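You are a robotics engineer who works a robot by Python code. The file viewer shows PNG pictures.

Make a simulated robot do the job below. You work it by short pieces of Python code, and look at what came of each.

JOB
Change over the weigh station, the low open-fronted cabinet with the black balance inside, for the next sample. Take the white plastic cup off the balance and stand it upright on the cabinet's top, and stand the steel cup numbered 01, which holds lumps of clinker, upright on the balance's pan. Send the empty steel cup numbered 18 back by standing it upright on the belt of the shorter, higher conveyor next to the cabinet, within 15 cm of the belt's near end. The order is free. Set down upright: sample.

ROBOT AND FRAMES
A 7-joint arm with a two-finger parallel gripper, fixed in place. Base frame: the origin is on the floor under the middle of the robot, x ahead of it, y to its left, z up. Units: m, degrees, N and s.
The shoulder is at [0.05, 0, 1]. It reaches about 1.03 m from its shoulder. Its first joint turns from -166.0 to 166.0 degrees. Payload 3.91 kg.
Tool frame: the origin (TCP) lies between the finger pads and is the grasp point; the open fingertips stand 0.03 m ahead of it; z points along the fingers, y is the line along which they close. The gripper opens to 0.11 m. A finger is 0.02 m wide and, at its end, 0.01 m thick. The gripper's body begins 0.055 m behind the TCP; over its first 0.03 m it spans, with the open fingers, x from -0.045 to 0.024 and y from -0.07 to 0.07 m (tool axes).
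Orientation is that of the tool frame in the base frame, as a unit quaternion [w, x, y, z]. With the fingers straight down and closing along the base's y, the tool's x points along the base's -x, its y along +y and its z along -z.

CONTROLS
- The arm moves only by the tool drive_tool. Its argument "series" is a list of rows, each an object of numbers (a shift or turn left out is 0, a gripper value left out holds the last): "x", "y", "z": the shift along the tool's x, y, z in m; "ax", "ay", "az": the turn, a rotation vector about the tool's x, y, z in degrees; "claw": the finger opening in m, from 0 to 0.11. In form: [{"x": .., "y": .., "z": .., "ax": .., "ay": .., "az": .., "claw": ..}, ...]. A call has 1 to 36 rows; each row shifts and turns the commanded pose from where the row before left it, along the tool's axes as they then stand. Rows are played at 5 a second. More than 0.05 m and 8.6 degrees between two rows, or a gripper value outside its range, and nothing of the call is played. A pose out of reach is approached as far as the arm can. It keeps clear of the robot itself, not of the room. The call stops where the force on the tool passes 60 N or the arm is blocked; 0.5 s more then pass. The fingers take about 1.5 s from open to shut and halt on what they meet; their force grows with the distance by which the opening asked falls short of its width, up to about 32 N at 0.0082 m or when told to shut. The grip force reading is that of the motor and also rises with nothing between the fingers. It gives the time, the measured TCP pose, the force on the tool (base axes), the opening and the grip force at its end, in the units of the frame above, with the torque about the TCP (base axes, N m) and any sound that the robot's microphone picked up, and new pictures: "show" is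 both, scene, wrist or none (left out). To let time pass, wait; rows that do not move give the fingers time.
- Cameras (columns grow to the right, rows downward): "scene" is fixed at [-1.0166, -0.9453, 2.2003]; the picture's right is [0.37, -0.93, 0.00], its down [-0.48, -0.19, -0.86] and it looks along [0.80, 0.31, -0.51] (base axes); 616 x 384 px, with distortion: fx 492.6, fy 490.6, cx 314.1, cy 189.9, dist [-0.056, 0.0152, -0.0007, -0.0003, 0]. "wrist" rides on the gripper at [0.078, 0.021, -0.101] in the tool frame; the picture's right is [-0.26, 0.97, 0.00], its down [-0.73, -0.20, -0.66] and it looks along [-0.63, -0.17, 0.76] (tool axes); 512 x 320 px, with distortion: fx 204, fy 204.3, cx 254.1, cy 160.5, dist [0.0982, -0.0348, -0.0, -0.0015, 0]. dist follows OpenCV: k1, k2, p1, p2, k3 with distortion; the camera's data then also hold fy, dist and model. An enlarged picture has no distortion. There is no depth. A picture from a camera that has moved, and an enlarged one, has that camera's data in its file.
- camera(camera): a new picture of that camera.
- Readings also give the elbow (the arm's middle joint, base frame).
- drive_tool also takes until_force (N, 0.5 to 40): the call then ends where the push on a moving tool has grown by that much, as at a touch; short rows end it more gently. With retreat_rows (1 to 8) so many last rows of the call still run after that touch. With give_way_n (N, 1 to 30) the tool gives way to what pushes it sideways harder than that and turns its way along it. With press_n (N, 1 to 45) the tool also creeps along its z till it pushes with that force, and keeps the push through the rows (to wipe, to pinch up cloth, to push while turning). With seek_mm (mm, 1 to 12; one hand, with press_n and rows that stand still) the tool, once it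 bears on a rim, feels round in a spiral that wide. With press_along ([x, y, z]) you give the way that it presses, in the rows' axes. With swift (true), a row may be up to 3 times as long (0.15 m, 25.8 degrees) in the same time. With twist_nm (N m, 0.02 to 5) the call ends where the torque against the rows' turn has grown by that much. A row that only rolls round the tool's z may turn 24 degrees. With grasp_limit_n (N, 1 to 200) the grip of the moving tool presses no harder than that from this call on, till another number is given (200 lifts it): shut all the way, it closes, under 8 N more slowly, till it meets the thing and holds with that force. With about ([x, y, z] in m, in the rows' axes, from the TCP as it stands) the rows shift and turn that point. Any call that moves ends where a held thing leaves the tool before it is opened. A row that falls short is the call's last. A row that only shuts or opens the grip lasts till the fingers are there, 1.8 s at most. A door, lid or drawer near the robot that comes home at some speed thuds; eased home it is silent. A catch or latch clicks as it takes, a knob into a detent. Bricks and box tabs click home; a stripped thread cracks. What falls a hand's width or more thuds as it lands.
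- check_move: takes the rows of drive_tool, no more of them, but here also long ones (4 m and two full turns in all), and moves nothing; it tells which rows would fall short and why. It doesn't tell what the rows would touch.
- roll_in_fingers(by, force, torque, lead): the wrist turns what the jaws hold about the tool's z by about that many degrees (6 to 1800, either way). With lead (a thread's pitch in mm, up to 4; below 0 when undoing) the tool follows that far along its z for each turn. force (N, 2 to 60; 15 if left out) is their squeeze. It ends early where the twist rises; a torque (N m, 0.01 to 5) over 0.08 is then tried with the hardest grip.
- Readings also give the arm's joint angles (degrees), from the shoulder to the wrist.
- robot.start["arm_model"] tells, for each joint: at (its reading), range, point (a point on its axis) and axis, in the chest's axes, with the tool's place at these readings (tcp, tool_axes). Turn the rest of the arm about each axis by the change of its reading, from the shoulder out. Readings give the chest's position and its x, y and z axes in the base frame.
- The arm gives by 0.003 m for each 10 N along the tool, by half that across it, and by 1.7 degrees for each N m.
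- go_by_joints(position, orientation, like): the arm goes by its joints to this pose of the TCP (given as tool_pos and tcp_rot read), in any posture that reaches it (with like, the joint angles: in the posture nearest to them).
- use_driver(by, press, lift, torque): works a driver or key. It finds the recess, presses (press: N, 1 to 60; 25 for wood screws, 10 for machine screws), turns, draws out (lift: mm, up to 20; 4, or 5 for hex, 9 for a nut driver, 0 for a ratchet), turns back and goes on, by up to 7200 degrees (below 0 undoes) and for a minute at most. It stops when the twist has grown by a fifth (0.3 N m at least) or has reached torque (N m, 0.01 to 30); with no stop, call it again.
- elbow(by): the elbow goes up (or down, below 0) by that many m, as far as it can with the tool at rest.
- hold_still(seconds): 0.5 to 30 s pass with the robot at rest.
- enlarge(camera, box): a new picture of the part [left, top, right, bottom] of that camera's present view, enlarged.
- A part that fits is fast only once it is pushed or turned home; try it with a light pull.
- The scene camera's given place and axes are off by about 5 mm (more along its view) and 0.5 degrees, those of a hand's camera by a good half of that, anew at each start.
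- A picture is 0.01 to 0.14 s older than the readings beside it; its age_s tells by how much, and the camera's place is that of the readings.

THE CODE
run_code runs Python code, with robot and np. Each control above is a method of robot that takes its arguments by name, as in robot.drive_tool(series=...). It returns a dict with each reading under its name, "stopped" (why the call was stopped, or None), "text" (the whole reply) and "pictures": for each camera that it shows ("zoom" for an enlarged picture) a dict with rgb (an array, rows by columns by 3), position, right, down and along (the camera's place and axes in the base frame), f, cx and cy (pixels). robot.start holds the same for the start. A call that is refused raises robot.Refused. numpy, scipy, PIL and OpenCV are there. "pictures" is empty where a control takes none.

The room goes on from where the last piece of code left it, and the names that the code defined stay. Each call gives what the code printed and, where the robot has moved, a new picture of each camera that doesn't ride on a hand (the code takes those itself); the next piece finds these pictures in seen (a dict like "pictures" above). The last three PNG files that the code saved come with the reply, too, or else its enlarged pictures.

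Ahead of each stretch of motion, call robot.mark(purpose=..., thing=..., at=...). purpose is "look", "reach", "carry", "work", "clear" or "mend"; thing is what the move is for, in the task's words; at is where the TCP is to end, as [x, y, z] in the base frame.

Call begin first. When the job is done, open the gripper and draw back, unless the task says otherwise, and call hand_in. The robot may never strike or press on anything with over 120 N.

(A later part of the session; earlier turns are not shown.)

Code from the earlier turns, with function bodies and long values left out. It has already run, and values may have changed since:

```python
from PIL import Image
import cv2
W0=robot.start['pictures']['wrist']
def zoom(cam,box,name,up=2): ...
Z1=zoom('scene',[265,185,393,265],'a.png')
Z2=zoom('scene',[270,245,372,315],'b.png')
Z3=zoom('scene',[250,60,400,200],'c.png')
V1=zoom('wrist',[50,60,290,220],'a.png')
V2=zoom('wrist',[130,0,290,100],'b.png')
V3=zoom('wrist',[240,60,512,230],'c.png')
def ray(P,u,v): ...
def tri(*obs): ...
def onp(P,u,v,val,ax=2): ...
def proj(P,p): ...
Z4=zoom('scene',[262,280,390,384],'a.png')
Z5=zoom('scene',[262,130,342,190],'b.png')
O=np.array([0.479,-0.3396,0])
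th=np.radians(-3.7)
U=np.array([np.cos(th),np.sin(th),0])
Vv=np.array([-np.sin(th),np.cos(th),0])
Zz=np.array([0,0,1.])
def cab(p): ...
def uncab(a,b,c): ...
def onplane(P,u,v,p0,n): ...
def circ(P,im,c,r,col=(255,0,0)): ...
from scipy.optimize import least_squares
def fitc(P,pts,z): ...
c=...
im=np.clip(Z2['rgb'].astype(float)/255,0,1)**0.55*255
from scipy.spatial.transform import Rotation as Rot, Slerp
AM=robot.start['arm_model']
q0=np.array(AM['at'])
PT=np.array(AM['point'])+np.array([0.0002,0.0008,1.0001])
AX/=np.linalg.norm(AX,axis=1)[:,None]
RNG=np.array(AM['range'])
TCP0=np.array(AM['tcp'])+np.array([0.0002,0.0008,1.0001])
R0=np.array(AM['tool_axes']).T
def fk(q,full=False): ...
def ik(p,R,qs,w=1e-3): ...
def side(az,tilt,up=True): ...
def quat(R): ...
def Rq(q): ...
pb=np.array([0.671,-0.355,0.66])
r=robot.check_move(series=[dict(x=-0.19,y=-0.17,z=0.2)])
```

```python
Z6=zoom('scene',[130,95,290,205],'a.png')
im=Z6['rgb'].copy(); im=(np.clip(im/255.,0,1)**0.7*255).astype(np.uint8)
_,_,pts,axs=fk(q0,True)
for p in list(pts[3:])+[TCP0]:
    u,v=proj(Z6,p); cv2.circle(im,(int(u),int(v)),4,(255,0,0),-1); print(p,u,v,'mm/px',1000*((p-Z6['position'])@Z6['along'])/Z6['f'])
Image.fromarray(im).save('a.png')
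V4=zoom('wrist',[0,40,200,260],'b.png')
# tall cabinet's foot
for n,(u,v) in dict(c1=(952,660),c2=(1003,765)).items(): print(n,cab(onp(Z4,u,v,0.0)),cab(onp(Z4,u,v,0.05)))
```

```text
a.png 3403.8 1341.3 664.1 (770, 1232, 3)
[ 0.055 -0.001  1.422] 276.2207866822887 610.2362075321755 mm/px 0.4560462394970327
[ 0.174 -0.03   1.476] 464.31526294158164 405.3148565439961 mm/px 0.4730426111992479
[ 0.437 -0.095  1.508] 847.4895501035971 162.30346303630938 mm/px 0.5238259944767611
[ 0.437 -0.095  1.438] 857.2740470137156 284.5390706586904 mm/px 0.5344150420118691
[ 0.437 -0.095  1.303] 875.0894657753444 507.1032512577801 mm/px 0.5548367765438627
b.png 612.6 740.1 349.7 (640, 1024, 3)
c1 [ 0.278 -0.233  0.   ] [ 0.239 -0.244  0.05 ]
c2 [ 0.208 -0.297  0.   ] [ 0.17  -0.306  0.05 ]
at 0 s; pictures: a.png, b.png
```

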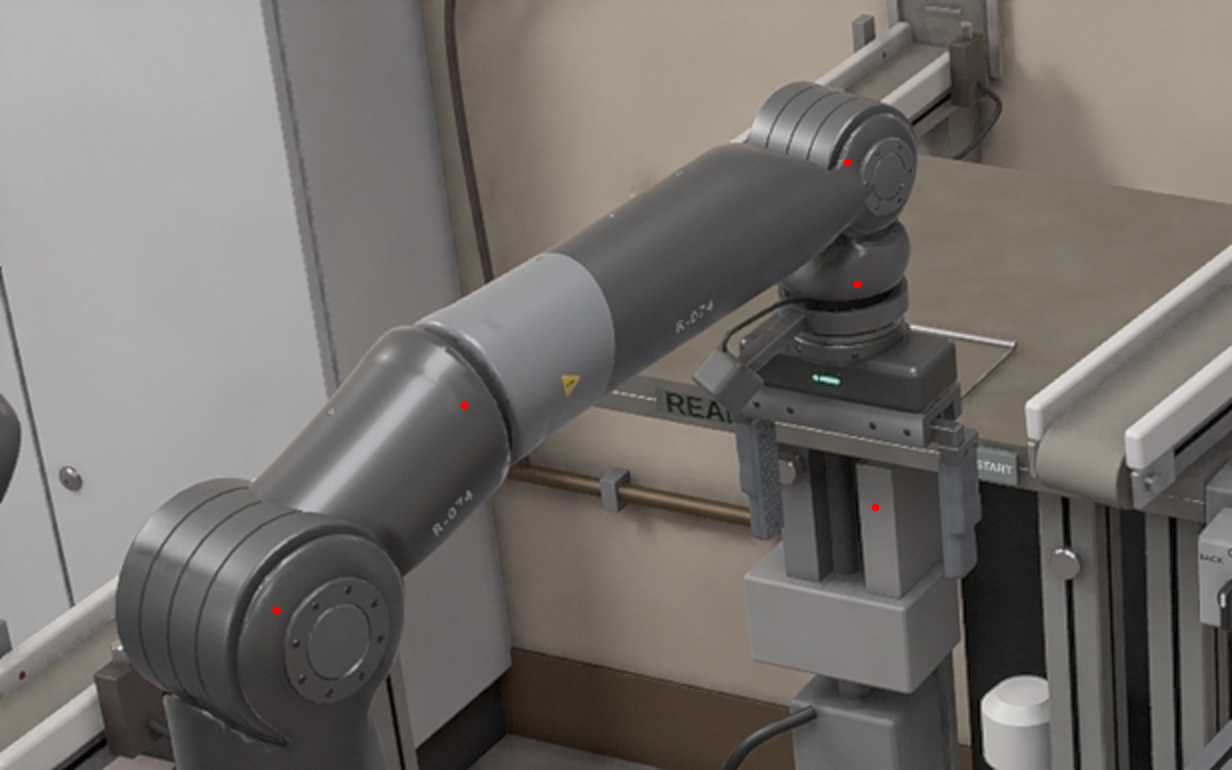

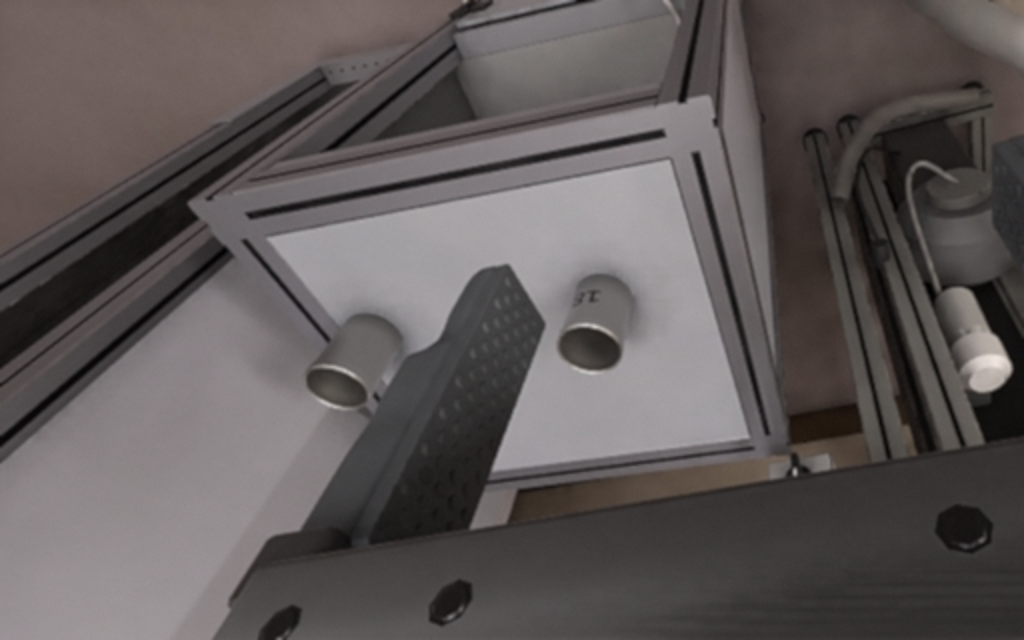

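```python
from scipy.interpolate import PchipInterpolator
ST=dict(p=np.array(robot.start['tool_pos']),R=Rq(robot.start['tcp_rot']),claw=0.11,r=robot.start)
def down(yaw):
    return Rot.from_euler('z',yaw,degrees=True).as_matrix()@np.diag([-1.,1,-1])
def plan(wps,vmax=0.04,wmax=7.0,blend=0.05,start=None,ease=3):
    """wps: list of (p,R or None,claw or None); rounded corners, eased ends -> list of poses"""
    p,R,c=(ST['p'],ST['R'],ST['claw']) if start is None else start
    P=[np.array(p,float)];Rs=[R];C=[c]
    for w in wps:
        P.append(np.array(w[0],float));Rs.append(Rs[-1] if w[1] is None else w[1]);C.append(C[-1] if len(w)<3 or w[2] is None else w[2])
    n=len(P);L=[max(np.linalg.norm(P[i+1]-P[i]),np.degrees(Rot.from_matrix(Rs[i].T@Rs[i+1]).magnitude())*vmax/wmax,1e-6) for i in range(n-1)]
    s=np.r_[0,np.cumsum(L)];sl=Slerp(s,Rot.from_matrix(np.array(Rs)));P=np.array(P)
    def lin(x): x=np.clip(x,0,s[-1]);return np.array([np.interp(x,s,P[:,k]) for k in range(3)]),sl(x)
    def at(x):
        for i in range(1,n-1):
            b=min(blend,L[i-1]/2,L[i]/2)
            if abs(x-s[i])<b:
                t=(x-s[i]+b)/(2*b);pa,ra=lin(s[i]-b+t*b);pb_,rb=lin(s[i]+t*b)
                return pa*(1-t)+pb_*t,Slerp([0,1],Rot.concatenate([ra,rb]))(t).as_matrix()
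        a,r=lin(x);return a,r.as_matrix()
    N=1
    while True:
        w=np.array([min(1,(i+.6)/ease,(N-i-.4)/ease) for i in range(N)])
        if w.sum()*vmax>=s[-1]:break
        N+=1
    xs=np.cumsum(w)/w.sum()*s[-1]
    return [(*at(x),float(np.interp(x,s,C))) for x in xs]
def rows_of(poses,start=None):
    p,R,c=(ST['p'],ST['R'],ST['claw']) if start is None else start;rows=[]
    for a,B,cl in poses:
        d=R.T@(a-p);w=np.degrees(Rot.from_matrix(R.T@B).as_rotvec())
        row=dict(zip(['x','y','z','ax','ay','az'],[float(x) for x in (*d,*w)]))
        if abs(cl-c)>1e-6: row['claw']=float(np.clip(cl,0,0.11))
        rows.append(row);p,R,c=a,B,cl
    return rows
def report(r):
    ST['r']=r
    print('t',r['clock'],'stopped',r['stopped'],'pos',np.array(r['tool_pos']).tolist(),'cmd-meas',(ST['p']-np.array(r['tool_pos']))*1000,'rot err',round(np.degrees(Rot.from_matrix(ST['R'].T@Rq(r['tcp_rot'])).magnitude()),2))
    print('  F',r['contact_force'],'T',r['wrist_torque'],'open',r['opening'],'grip',r['grip_force'],'q',r['joint angles'],'elbow',cab(r['elbow']))
    extra=[l for l in r['text'].split('\n') if not l.split(':')[0] in('clock','tool_pos','tcp_rot','contact_force','wrist_torque','opening','grip_force','joint angles','elbow','chest position','chest axes')]
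    if extra: print('  ',extra)
def sync(r): ST['p']=np.array(r['tool_pos']);ST['R']=Rq(r['tcp_rot'])
def play(poses,**kw):
    assert len(poses)<=36,len(poses)
    r=robot.drive_tool(series=rows_of(poses),**kw)
    ST['p'],ST['R'],ST['claw']=poses[-1]
    report(r)
    if r['stopped']: sync(r)
    return r
def wpic(name,up=2):
    z=dict(robot.camera(camera='wrist')['pictures']['wrist'])
    Image.fromarray(z['rgb']).resize((512*up,320*up),Image.BICUBIC).save(name);return z
# conveyor direction for an assumed height
for h in (1.15,1.2):
    a=onp(Z3,314,508,h);b=onp(Z3,836,108,h);c=onp(Z3,393,531,h);d=onp(Z3,877,138,h);print(h,a,b,c,d,np.degrees(np.arctan2(*(b-a)[1::-1])),np.degrees(np.arctan2(*(d-c)[1::-1])))
tgt=np.array([0.630,-0.273,1.115])
ps=plan([(tgt+[0,0,0.05],down(-4),0.085),(tgt,None,None)])
print(len(ps),robot.check_move(series=rows_of(ps))['text'])
robot.mark(purpose='reach',thing='steel cup 18',at=[0.63,-0.273,1.035])
r=play(ps)
W1=wpic('a.png')
```

```text
1.15 [0.859 0.021 1.15 ] [ 2.071 -0.095  1.15 ] [ 0.844 -0.062  1.15 ] [ 1.983 -0.171  1.15 ] -5.44278560155527 -5.499229419316234
1.2 [ 0.77  -0.025  1.2  ] [ 1.924 -0.136  1.2  ] [ 0.756 -0.104  1.2  ] [ 1.84  -0.208  1.2  ] -5.442674027755132 -5.505414773990624
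12 every row is in reach
t 3.4 stopped None pos [0.6294, -0.2733, 1.1122] cmd-meas [0.6 0.3 2.8] rot err 0.27
  F [-0.3, -0.3, 0.2] T [-0.02, -0.01, 0.02] open 0.0851 grip 0.0 q [21.5, 29.3, -6.1, 70.5, 3.2, 80.3, -23.6] elbow [-0.223  0.234  1.349]
   ["joints allow a turn about the tool's z of: [210.0, -160.0]"]
at 3 s; pictures: scene, a.png
```

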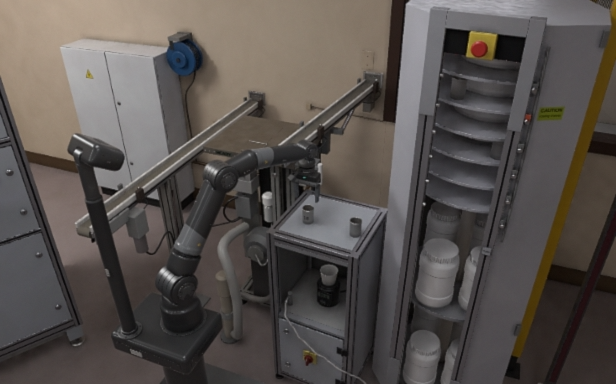

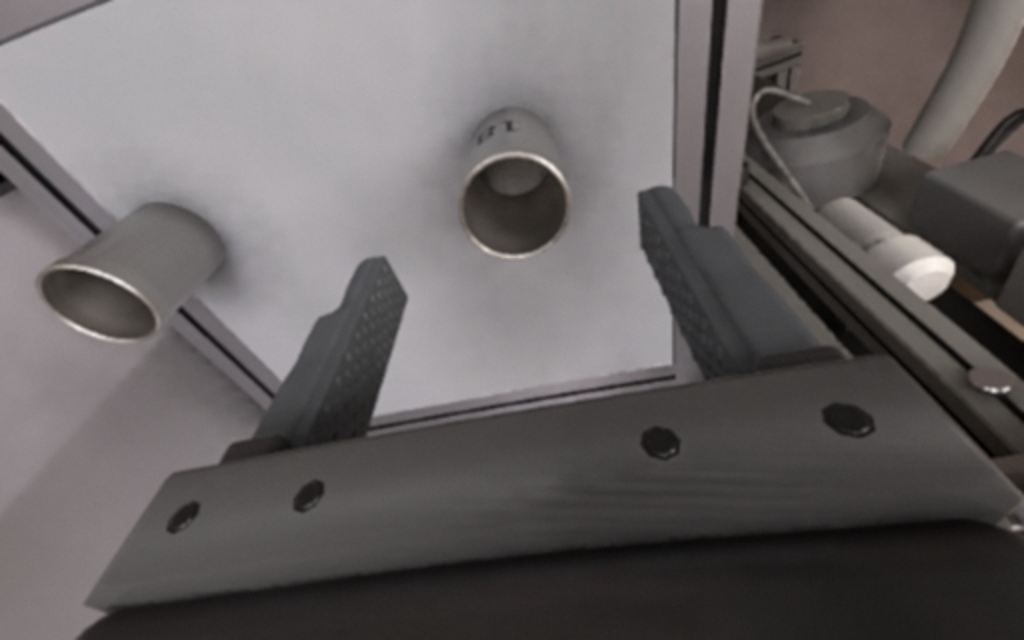

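```python
V5=zoom('wrist',[170,45,370,170],'a.png')
V6=zoom('wrist',[0,70,200,200],'b.png')
Z7=zoom('scene',[270,150,372,230],'c.png')
rr=robot.camera(camera='wrist');print(rr.keys(), W1['position'])
```

```text
a.png 1066.8 432.7 589.3 (640, 1024, 3)
b.png 1025.2 1238.5 444.1 (640, 1024, 3)
c.png 4714.8 550.1 384.1 (770, 1232, 3)
dict_keys(['stopped', 'text', 'taken', 'pictures']) [ 0.553 -0.248  1.214]
at 3 s; pictures: a.png, b.png, c.png
```

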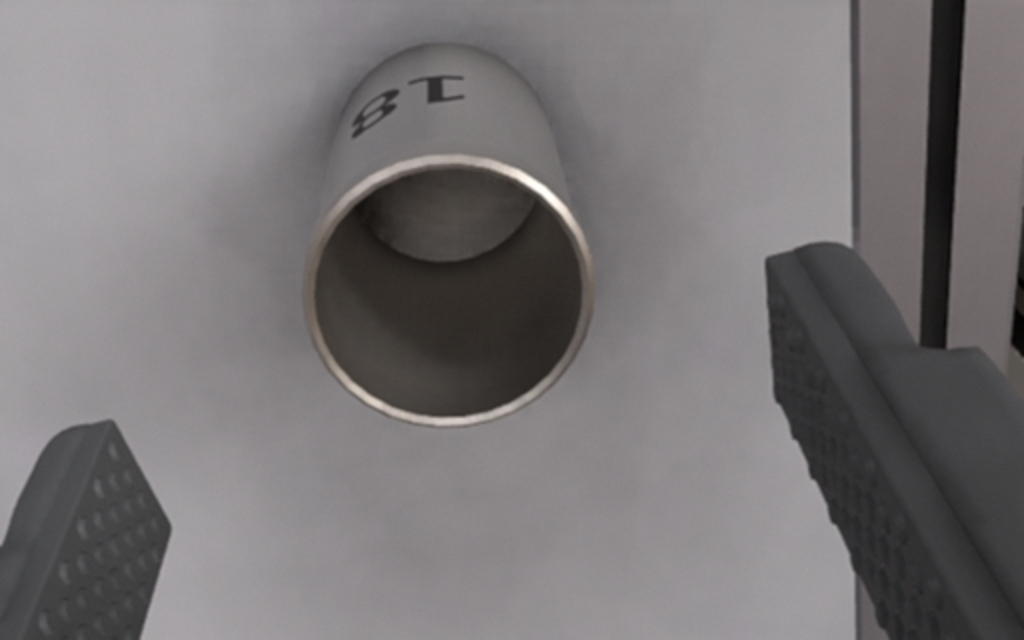

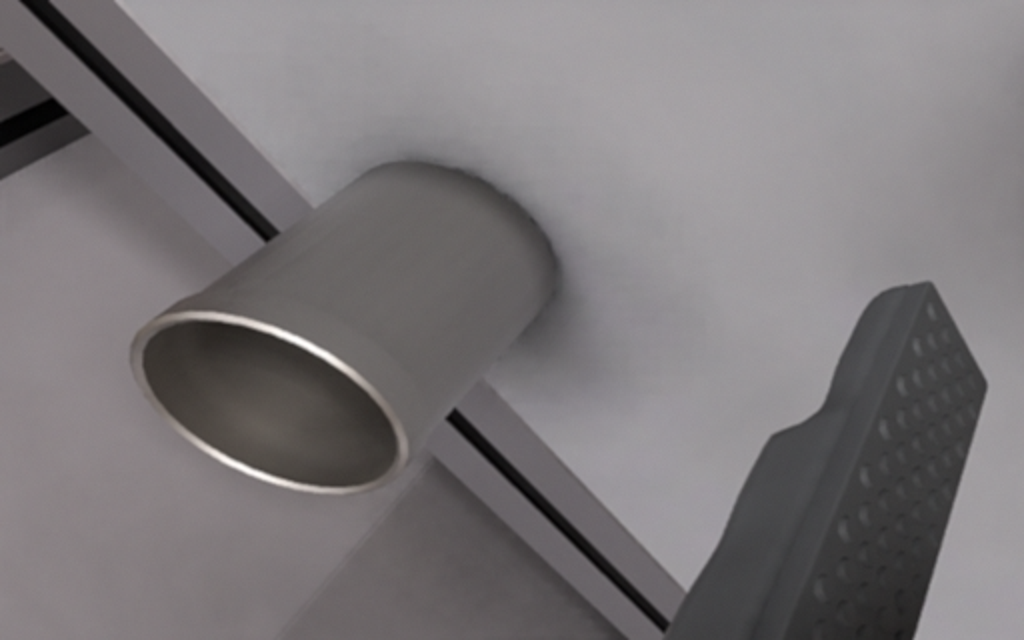

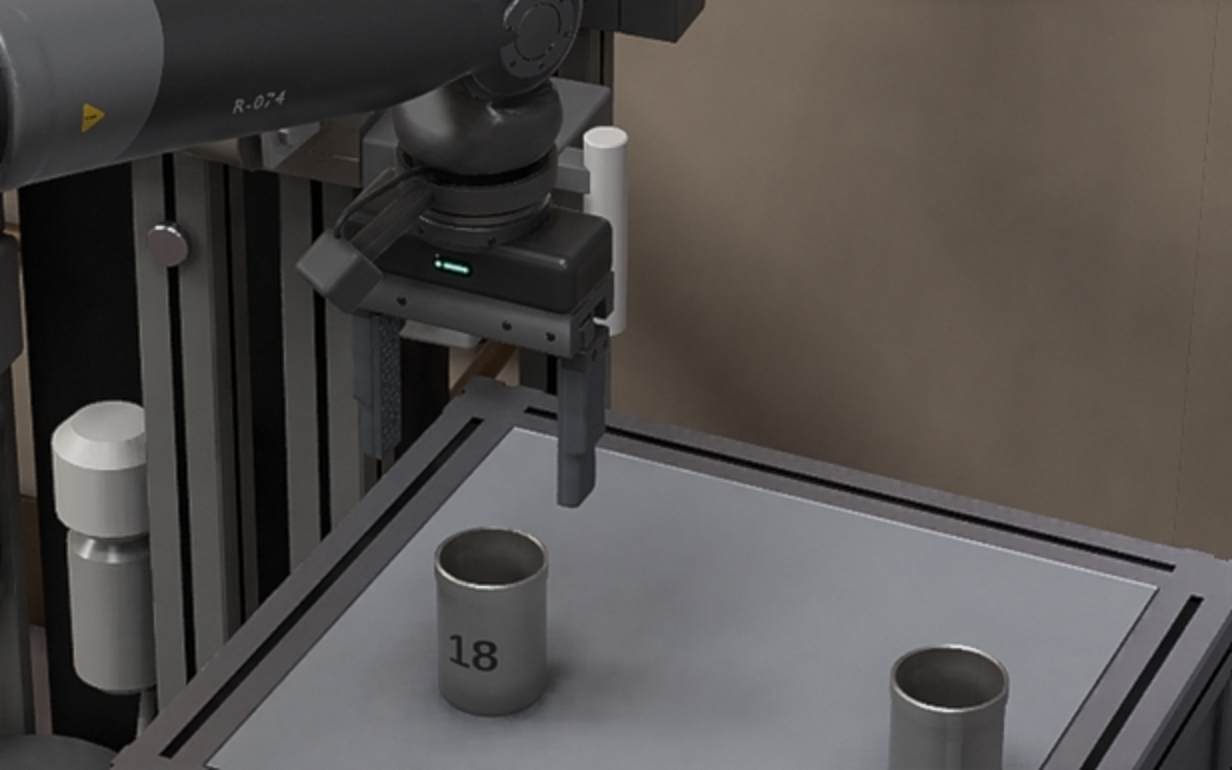

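```python
def tp(r): return np.array(r['tool_pos']),Rq(r['tcp_rot'])
T0=tp(robot.start);T1=tp(ST['r'])
for P in (V1,V2,V3,V4,W0): P['T']=T0
for P in (V5,V6,W1): P['T']=T1
CAL=np.zeros(12)
def cor(P,x=None):
    x=CAL if x is None else x
    Q=dict(P)
    if 'T' in P: Rt=P['T'][1];dp=Rt@x[6:9];dR=Rot.from_rotvec(Rt@x[9:12]).as_matrix()
    else: dp=x[:3];dR=Rot.from_rotvec(x[3:6]).as_matrix()
    Q['position']=np.array(P['position'])+dp
    for k in('right','down','along'):Q[k]=dR@P[k]
    return Q
def tl(T,x,y,z): return T[0]+T[1]@np.array([x,y,z])
# known points (finger corners; half width w and tip z are free)
KN=[(V5,T1,1,-.0425,110,420),(V5,T1,-1,-.0425,172,528),(V5,T1,1,.0425,766,260),(V5,T1,-1,.0425,775,395),
    (V1,T0,1,-.055,515,285),(V1,T0,-1,-.055,566,366),(V3,T0,1,.055,402,118),(V3,T0,-1,.055,402,218),
    (Z7,T1,1,-.0425,558,503),(Z7,T1,1,.0425,381,459),(Z7,T1,-1,.0425,399,441),(Z6,T0,1,-.055,944,572),(Z6,T0,1,.055,766,540)]
PTS=dict(FL=[(Z1,130,429),(V1,737,141)],FR=[(Z1,835,627),(V1,187,247)],BL=[(Z1,440,91),(V1,845,521)],sFL=[(Z1,104,451),(V1,728,106)],sFR=[(Z1,822,655),(V1,161,219)],
   bolt=[(Z5,260,584),(W1,989.5/2-.25,380/2-.25)],dL=[(Z4,273,279),(V2,683,190)],dR=[(Z4,742,446),(V2,167,302)])
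CIR=dict(c18=[(Z1,[(358,220),(415,189),(472,221),(415,252)]),(V1,[(582,396),(626,364),(671,400),(628,433)]),(V5,[(304,290),(448,154),(595,288),(450,428),(345,195),(553,190),(556,382),(346,388)])],
         c01=[(Z1,[(813,340),(872,307),(932,341),(872,375)]),(V1,[(238,440),(268,419),(328,464),(298,482)]),(V6,[(130,358),(190,310),(300,337),(410,450),(335,494),(220,463)])])
def solve():
    names=list(PTS);cn=list(CIR)
    x0=np.r_[CAL,0.01,0.03,np.concatenate([tri(*PTS[n])[0] for n in names]),np.concatenate([CI0[n] for n in cn])]
    def f(x):
        res=[x[:3]/0.005,x[3:6]/np.radians(.5),x[6:9]/0.003,x[9:12]/np.radians(.3),[(x[12]-.01)/.001,(x[13]-.03)/.001]]
        cc={}
        def C(P):
            if id(P) not in cc: cc[id(P)]=cor(P,x[:12])
            return cc[id(P)]
        def err(P,p,u,v):
            Q=C(P);o,d=ray(Q,u,v);e=(p-o)-d*((p-o)@d);dist=np.linalg.norm(p-o)
            sg=np.hypot(0.0005,dist*(0.0025 if 'T' in P else 0.0005));return e/sg
        for P,T,sx,y,u,v in KN: res.append(err(P,tl(T,sx*x[12],y,x[13]),u,v))
        k=14
        for n in names:
            for P,u,v in PTS[n]:res.append(err(P,x[k:k+3],u,v))
            k+=3
        for n in cn:
            c=x[k:k+3];r=x[k+3];k+=4
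            for P,pp in CIR[n]:
                for u,v in pp:
                    o,d=ray(C(P),u,v);q=o+d*(c[2]-o[2])/d[2];e=q-c;res.append(err(P,c+e/np.linalg.norm(e)*r,u,v))
        return np.concatenate(res)
    s=least_squares(f,x0,x_scale=0.003,loss='soft_l1');x=s.x
    print('cost',s.cost,'scene',x[:3]*1000,np.degrees(x[3:6]),'wrist',x[6:9]*1000,np.degrees(x[9:12]),'finger',x[12:14]*1000)
    out={};k=14
    for n in names:out[n]=x[k:k+3];k+=3
    for n in cn:out[n]=x[k:k+4];k+=4
    for n in out:print(n,out[n].round(4).tolist())
    return x[:12],out
CI0=dict(c18=[.63,-.269,1.04,.025],c01=[.6156,-.4885,1.04,.025])
CAL,G=solve()
```

```text
cost 14.419688495097287 scene [-0.643  1.168  0.714] [-0.158  0.071 -0.294] wrist [-5.047 -0.861  9.018] [ 0.19  -0.315  0.185] finger [ 9.445 29.701]
FL [0.5384, -0.1772, 0.9567]
FR [0.5143, -0.5171, 0.959]
BL [0.8628, -0.1997, 0.955]
sFL [0.5177, -0.1745, 0.9581]
sFR [0.4946, -0.5176, 0.9588]
bolt [0.9258, 0.0233, 0.9808]
dL [0.5004, -0.179, 0.4611]
dR [0.4746, -0.5114, 0.4653]
c18 [0.6413, -0.2747, 1.0295, 0.0259]
c01 [0.6249, -0.4966, 1.0306, 0.0261]
at 3 s; pictures: none, as the robot has not moved
```

```python
for P,T,sx,y,u,v in KN:
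    p=tl(T,sx*.01,y,.03);print((u,v),proj(P,p).round(0),proj(cor(P),p).round(0))
for a,b in((0,2),(1,3)):
    for z in(0.03,0.025,0.02):
        out=[]
        for P,T,sx,y,u,v in (KN[a],KN[b],KN[a+4],KN[b+4]):
            o,d=ray(P,u,v);o=T[1].T@(o-T[0]);d=T[1].T@d;out.append((o+d*(z-o[2])/d[2])*1000)
        print(z,np.array(out).round(1).tolist())
for z in (1.03,1.04,1.05):
    print(z,[ (fitc(P,pp,z)[0].round(4).tolist(),round(fitc(P,pp,z)[1],4)) for P,pp in CIR['c18']])
    print(z,[ (fitc(P,pp,z)[0].round(4).tolist(),round(fitc(P,pp,z)[1],4)) for P,pp in CIR['c01']])
```

```text
(110, 420) [133. 415.] [112. 412.]
(172, 528) [189. 522.] [174. 526.]
(766, 260) [732. 270.] [756. 254.]
(775, 395) [743. 400.] [766. 394.]
(515, 285) [535. 285.] [515. 284.]
(566, 366) [584. 367.] [568. 371.]
(402, 118) [380. 128.] [405. 115.]
(402, 218) [381. 227.] [405. 222.]
(558, 503) [578. 514.] [555. 505.]
(381, 459) [405. 470.] [383. 461.]
(399, 441) [425. 449.] [403. 440.]
(944, 572) [958. 580.] [942. 574.]
(766, 540) [783. 545.] [766. 539.]
0.03 [[10.2, -46.0, 30.0], [10.3, 46.8, 30.0], [10.9, -58.7, 30.0], [10.9, 58.7, 30.0]]
0.025 [[12.7, -43.5, 25.0], [12.9, 45.8, 25.0], [13.4, -55.7, 25.0], [13.4, 57.2, 25.0]]
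0.02 [[15.3, -41.0, 20.0], [15.4, 44.8, 20.0], [16.0, -52.7, 20.0], [16.0, 55.7, 20.0]]
0.03 [[-10.3, -45.5, 30.0], [-10.4, 46.9, 30.0], [-9.0, -58.4, 30.0], [-9.0, 58.7, 30.0]]
0.025 [[-7.0, -43.0, 25.0], [-7.0, 45.9, 25.0], [-5.7, -55.4, 25.0], [-5.7, 57.2, 25.0]]
0.02 [[-3.7, -40.5, 20.0], [-3.7, 44.9, 20.0], [-2.3, -52.4, 20.0], [-2.4, 55.7, 20.0]]
1.03 [([0.6443, -0.2626, 1.03], np.float64(0.0261)), ([0.6396, -0.275, 1.03], np.float64(0.0267)), ([0.6391, -0.2737, 1.03], np.float64(0.0271))]
1.03 [([0.6283, -0.485, 1.03], np.float64(0.0261)), ([0.6236, -0.5001, 1.03], np.float64(0.0268)), ([0.6231, -0.507, 1.03], np.float64(0.0275))]
1.04 [([0.6302, -0.2685, 1.04], np.float64(0.0258)), ([0.632, -0.2696, 1.04], np.float64(0.026)), ([0.6344, -0.2723, 1.04], np.float64(0.0256))]
1.04 [([0.6143, -0.489, 1.04], np.float64(0.0259)), ([0.6165, -0.4888, 1.04], np.float64(0.0261)), ([0.6193, -0.4929, 1.04], np.float64(0.026))]
1.05 [([0.6159, -0.2743, 1.05], np.float64(0.0256)), ([0.6245, -0.2643, 1.05], np.float64(0.0253)), ([0.6298, -0.2709, 1.05], np.float64(0.0241))]
1.05 [([0.6002, -0.4929, 1.05], np.float64(0.0257)), ([0.6093, -0.4774, 1.05], np.float64(0.0253)), ([0.6155, -0.4789, 1.05], np.float64(0.0245))]
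at 3 s; pictures: none, as the robot has not moved
```

```python
KN=[(P,T,sx,y+np.sign(y)*0.0037,u,v) for P,T,sx,y,u,v in KN]
CAL=np.zeros(12)
CAL,G=solve()
```

```text
cost 20.142337370047198 scene [-2.714 -5.923  0.702] [-0.133 -0.036 -0.046] wrist [-0.507  0.266  0.97 ] [ 0.219 -0.147  0.122] finger [10.032 29.925]
FL [0.5345, -0.1772, 0.9604]
FR [0.5095, -0.518, 0.9647]
BL [0.8587, -0.1986, 0.9597]
sFL [0.5137, -0.1746, 0.9618]
sFR [0.4897, -0.5186, 0.9645]
bolt [0.9153, 0.0216, 0.9898]
dL [0.4946, -0.18, 0.4679]
dR [0.4692, -0.5123, 0.4732]
c18 [0.6379, -0.274, 1.0338, 0.0264]
c01 [0.6205, -0.4971, 1.0369, 0.0263]
at 3 s; pictures: none, as the robot has not moved
```

```python
robot.mark(purpose='reach',thing='steel cup 18',at=[0.6368,-0.2735,1.031])
ps=plan([([0.6368,-0.2735,1.075],None,0.075),([0.6368,-0.2735,1.032],None,None)],vmax=0.025,ease=2)
ps.append((ps[-1][0],ps[-1][1],0.0))
r=play(ps,grasp_limit_n=20)
T2=tp(r);W2=wpic('a.png');W2['T']=T2
Z8=zoom('scene',[270,170,372,235],'b.png')
```

```text
t 6.4 stopped None pos [0.6376, -0.2737, 1.0313] cmd-meas [-0.8  0.2  0.7] rot err 0.15
  F [1.2, -0.1, -0.1] T [0.04, 0.05, 0.02] open 0.0517 grip 18.8 q [21.1, 32.4, -5.9, 77.5, 3.3, 70.3, -23.4] elbow [-0.206  0.231  1.332]
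   ["joints allow a turn about the tool's z of: [230.0, -180.0]"]
b.png 5805.2 534.7 236.1 (770, 1232, 3)
at 6 s; pictures: scene, a.png, b.png
```

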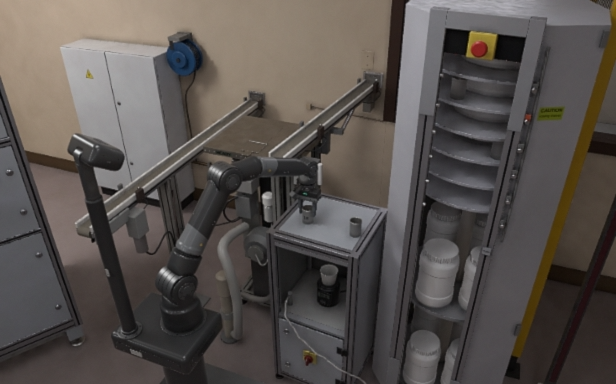

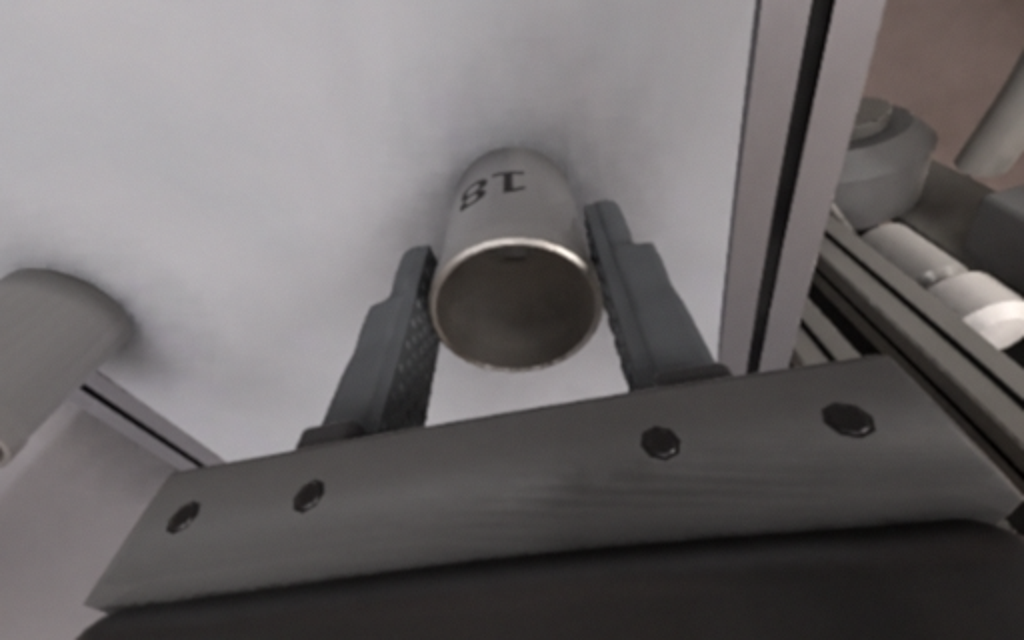

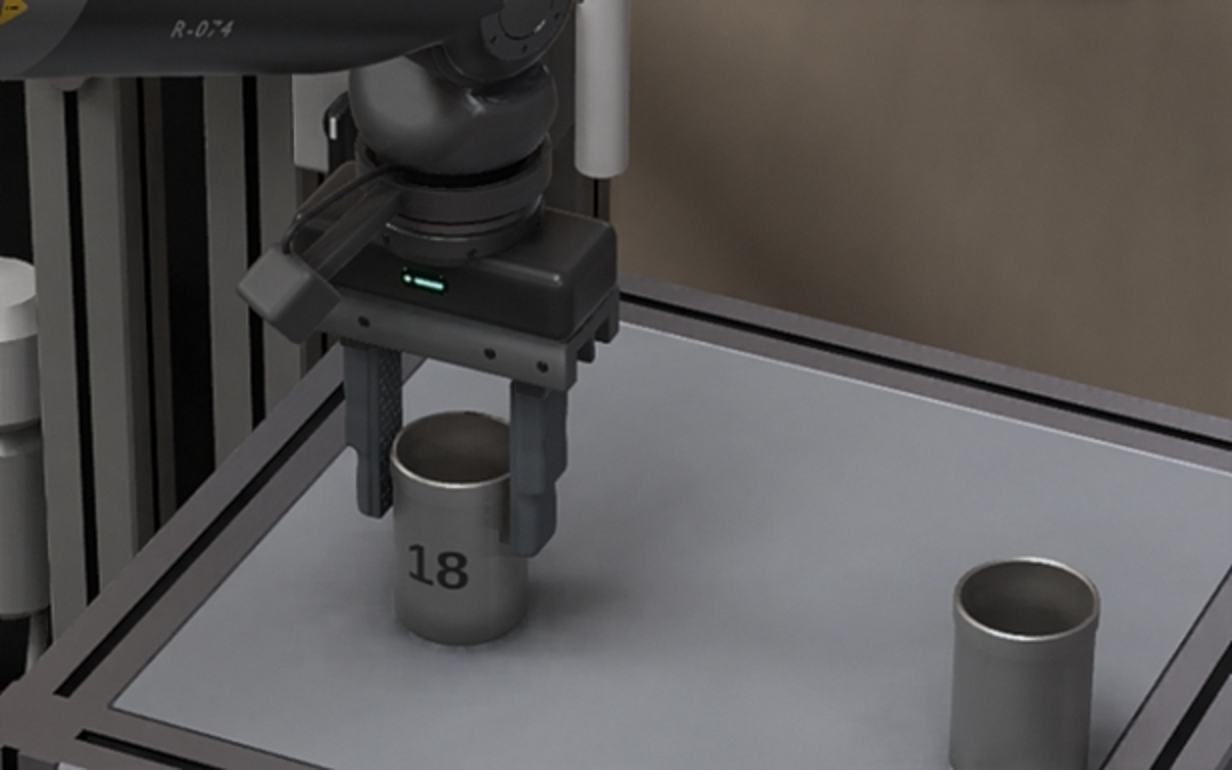

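```python
robot.mark(purpose='carry',thing='steel cup 18',at=[0.88,-0.04,1.22])
ps=plan([([0.640,-0.27,1.20],None,None),([0.75,-0.16,1.335],down(-5.5),None)],blend=0.1)
print(len(ps),robot.check_move(series=rows_of(ps))['text'])
r=play(ps)
T3=tp(r);W3=wpic('a.png');W3['T']=T3
V7=zoom('wrist',[290,20,490,145],'b.png');V7['T']=T3
Z9=zoom('scene',[250,110,352,180],'c.png')
```

```text
13 would fall short: row 9, 10, 11, 12, 13 (row 9: joint 6 at its end (1 is at the shoulder); short by 0.013 m and 0.0 degrees; no clear posture reaches the last pose from here)
t 8.0 stopped stopped in row 6: the held thing left the tool; the commanded pose is now the measured one pos [0.6395, -0.2714, 1.1431] cmd-meas [110.5 111.4 191.9] rot err 1.62
  F [-0.5, -0.2, 1.0] T [0.03, -0.02, 0.0] open 0.0365 grip 0.0 q [21.2, 30.6, -5.9, 64.3, 3.1, 85.0, -22.7] elbow [-0.219  0.233  1.341]
   ["joints allow a turn about the tool's z of: [210.0, -160.0]", 'stopped in row 6: the held thing left the tool; the commanded pose is now the measured one']
b.png 1082.8 -168.9 717.5 (640, 1024, 3)
c.png 5387.6 759.9 879.3 (770, 1232, 3)
at 9 s; pictures: scene, a.png, b.png, c.png
```

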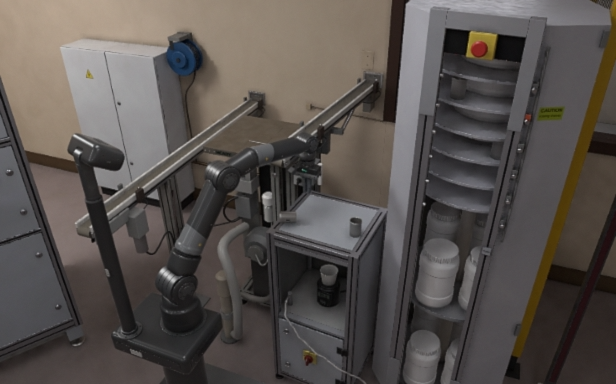

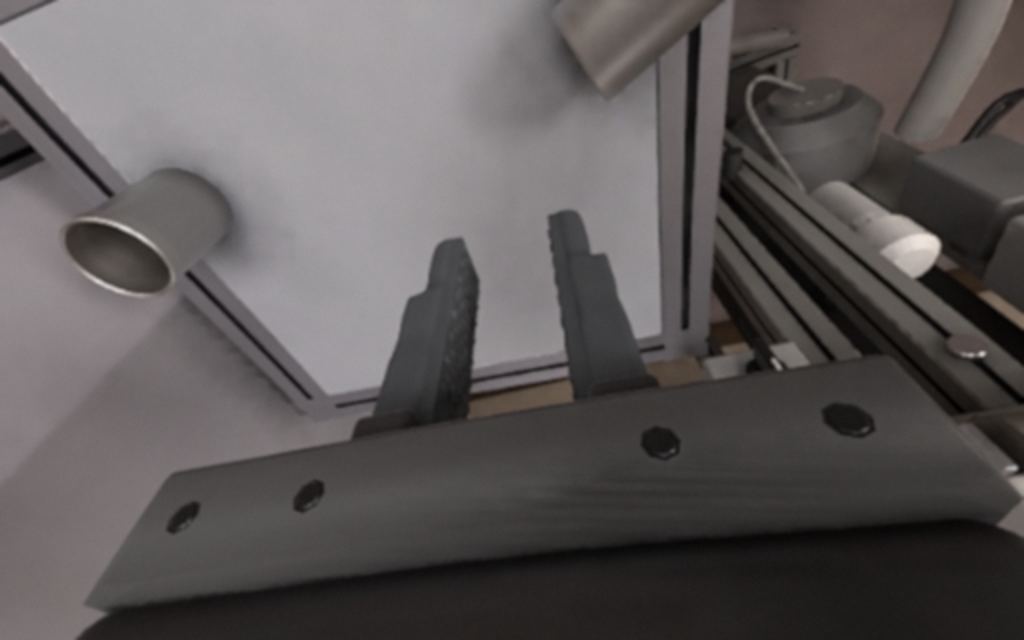

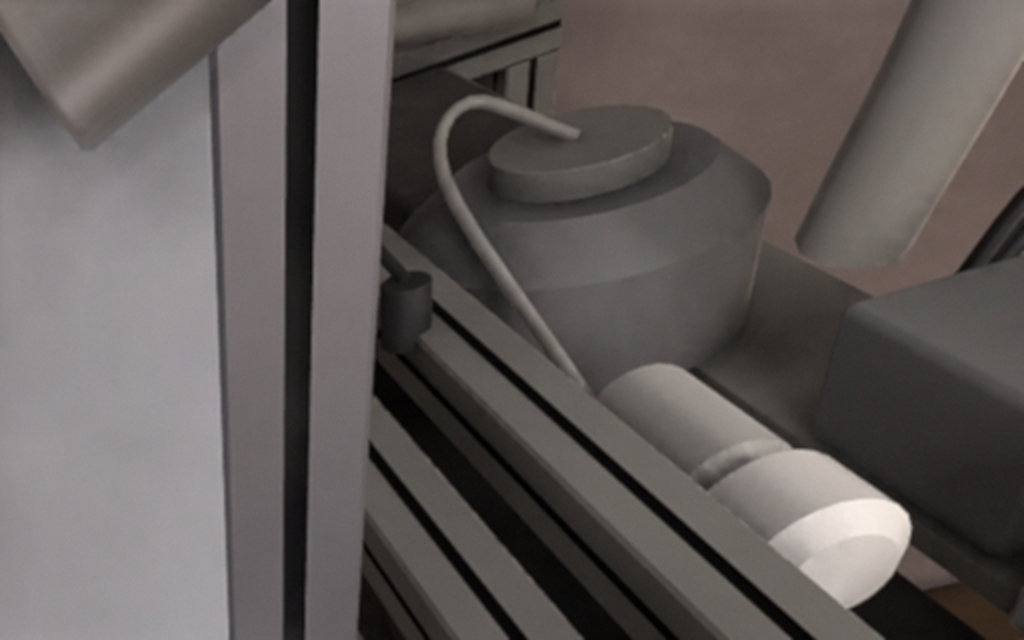

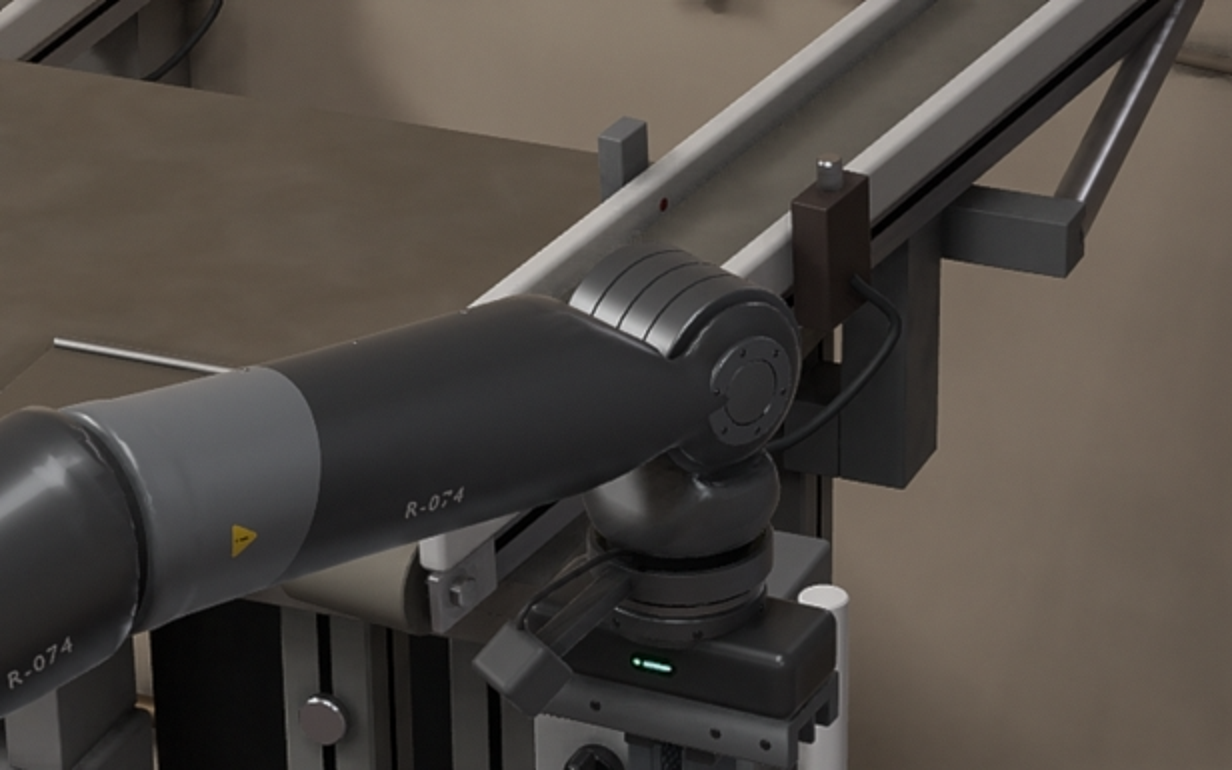

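```python
print(r['text'])
Z10=zoom('scene',[262,185,342,245],'a.png')
V8=zoom('wrist',[230,0,400,100],'b.png');V8['T']=T3
Image.fromarray((np.clip(W2['rgb'][50:230,170:350]/255.,0,1)**0.7*255).astype(np.uint8)).resize((1080,1080),Image.BICUBIC).save('c.png')
pp=[(429,303),(512,237),(604,300),(520,372),(455,255),(575,253),(580,350),(455,353)]
pp=[(u/2-.25,v/2-.25) for u,v in pp]
for z in (1.025,1.03,1.035,1.04):
    c,rad=fitc(cor(W2),pp,z);print(z,c,rad,T2[1].T@(c-T2[0]))
```

```text
clock: 8.0
tool_pos: [0.6395, -0.2714, 1.1431]
tcp_rot: [0.002, 0.034, 0.999, 0.0]
contact_force: [-0.5, -0.2, 1.0]
wrist_torque: [0.03, -0.02, 0.0]
opening: 0.0365
grip_force: 0.0
joint angles: [21.2, 30.6, -5.9, 64.3, 3.1, 85.0, -22.7]
elbow: [0.2759, -0.0928, 1.3407]
joints allow a turn about the tool's z of: [210.0, -160.0]
chest position: [0.0002, 0.0008, 1.0001]
chest axes: [[1.0, -0.0002, 0.0], [0.0002, 1.0, 0.0], [0.0, 0.0, 1.0]]
stopped in row 6: the held thing left the tool; the commanded pose is now the measured one
a.png 6293.0 771.1 62.9 (770, 1232, 3)
b.png 1273.2 149.3 961.5 (640, 1024, 3)
1.025 [ 0.646 -0.274  1.025] 0.029576345003122447 [-0.009 -0.     0.006]
1.03 [ 0.642 -0.273  1.03 ] 0.02816833960255448 [-0.005  0.001  0.001]
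1.035 [ 0.638 -0.272  1.035] 0.026803924766423078 [-0.001  0.002 -0.004]
1.04 [ 0.634 -0.271  1.04 ] 0.025410222228224203 [ 0.003  0.003 -0.009]
at 9 s; pictures: a.png, b.png, c.png
```

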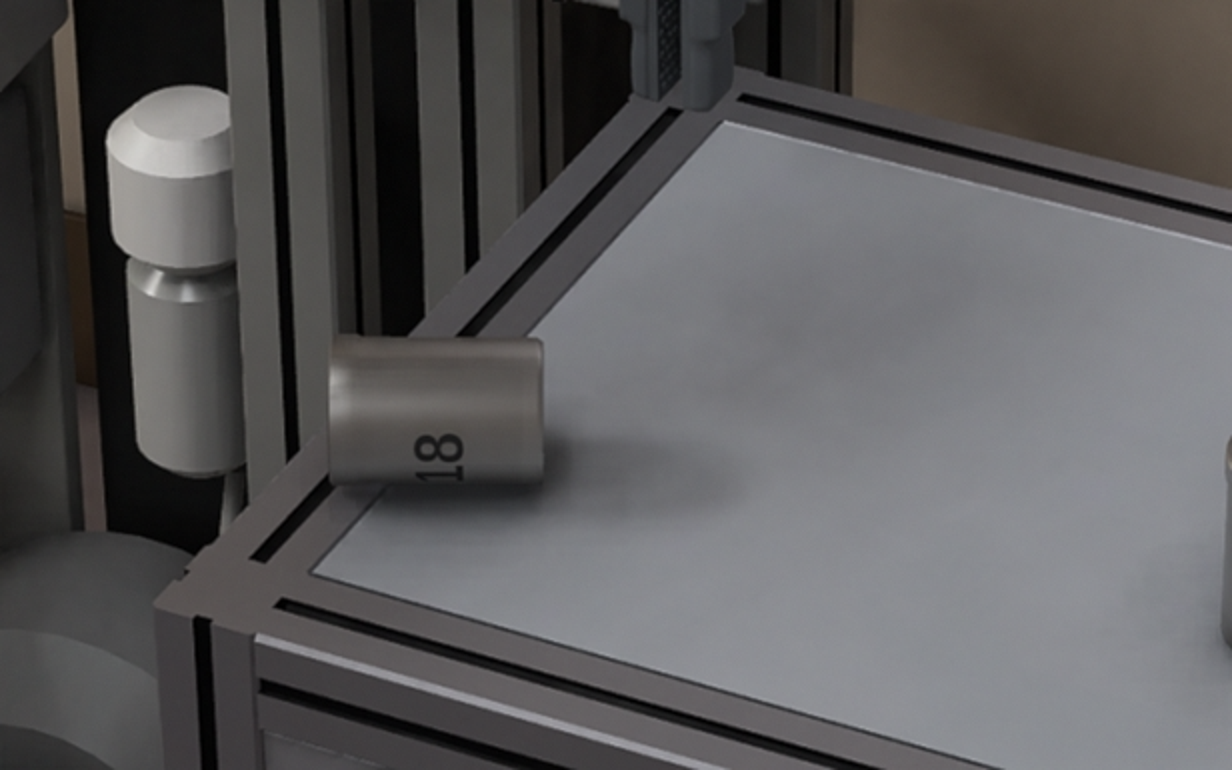

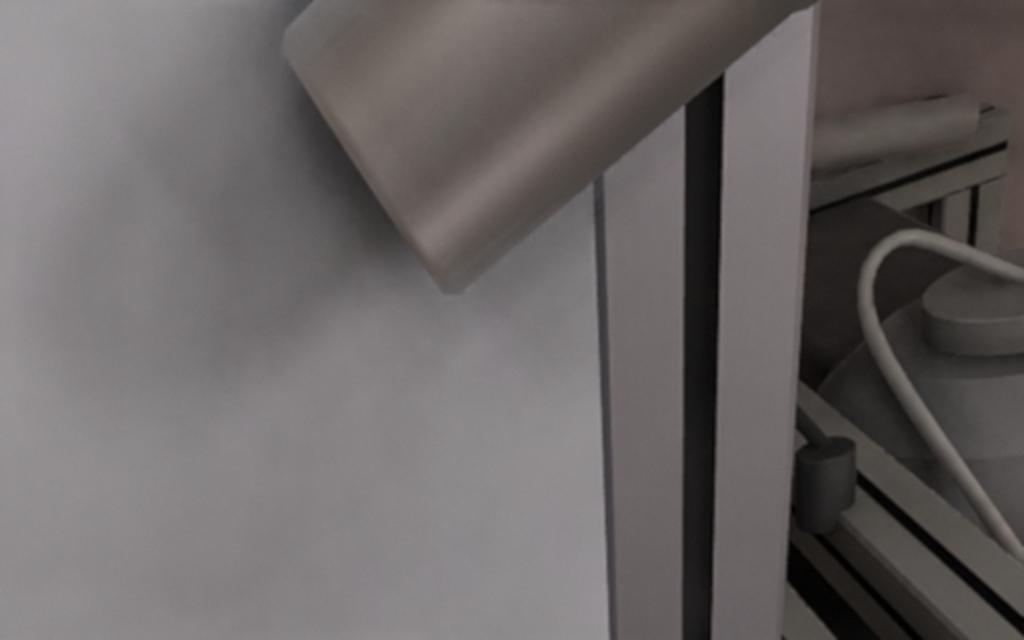

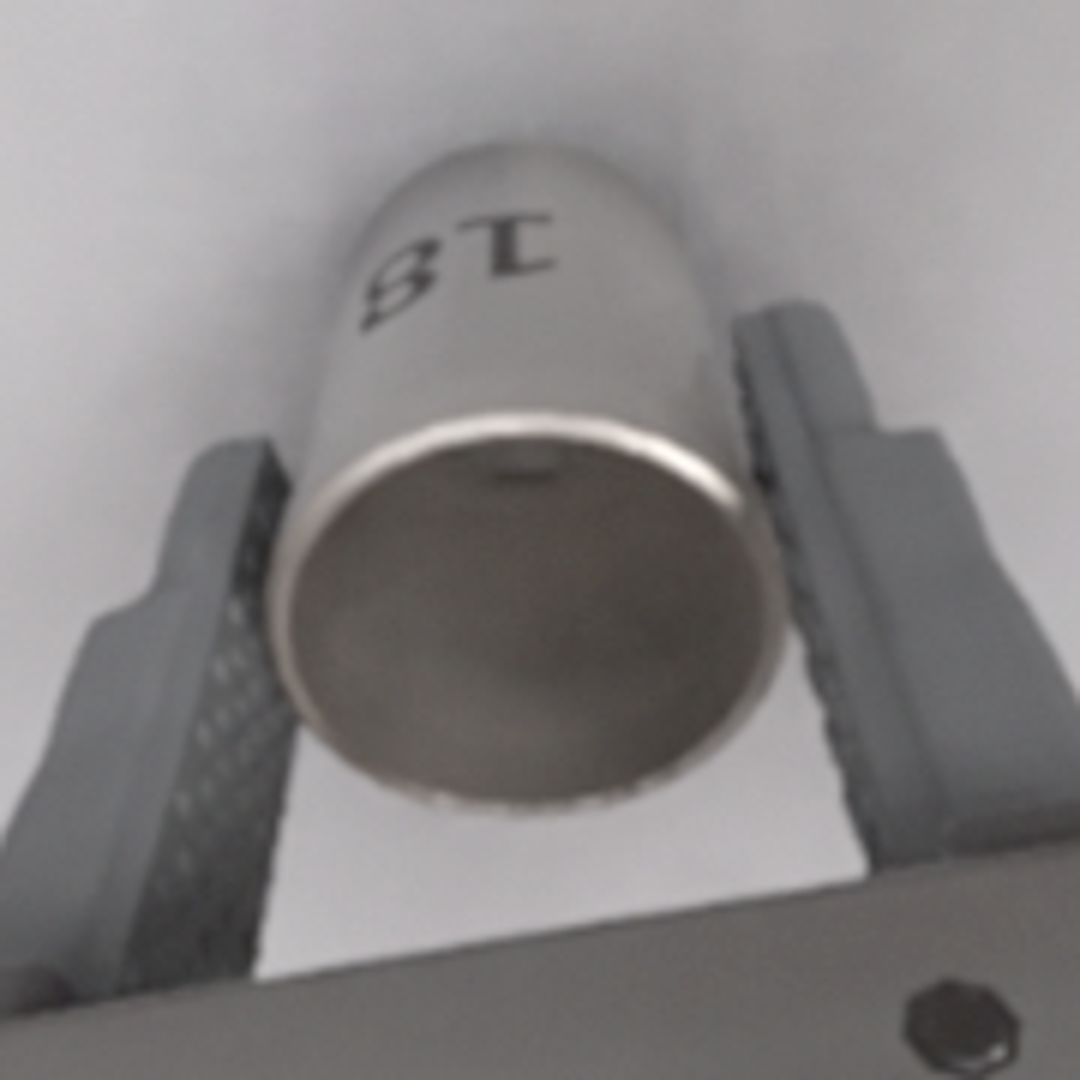

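```python
Z11=zoom('scene',[262,185,342,245],'a.png');print('diff',np.abs(Z11['rgb'].astype(int)-Z10['rgb']).mean())
V9=zoom('wrist',[130,120,400,230],'b.png');V9['T']=T3
V10=zoom('wrist',[0,0,200,170],'c.png');V10['T']=T3
```

```text
a.png 6293.0 771.1 62.9 (770, 1232, 3)
diff 0.7831105582728959
b.png 800.4 471.7 264.7 (640, 1024, 3)
c.png 804.8 972.3 603.1 (640, 1024, 3)
at 9 s; pictures: a.png, b.png, c.png
```

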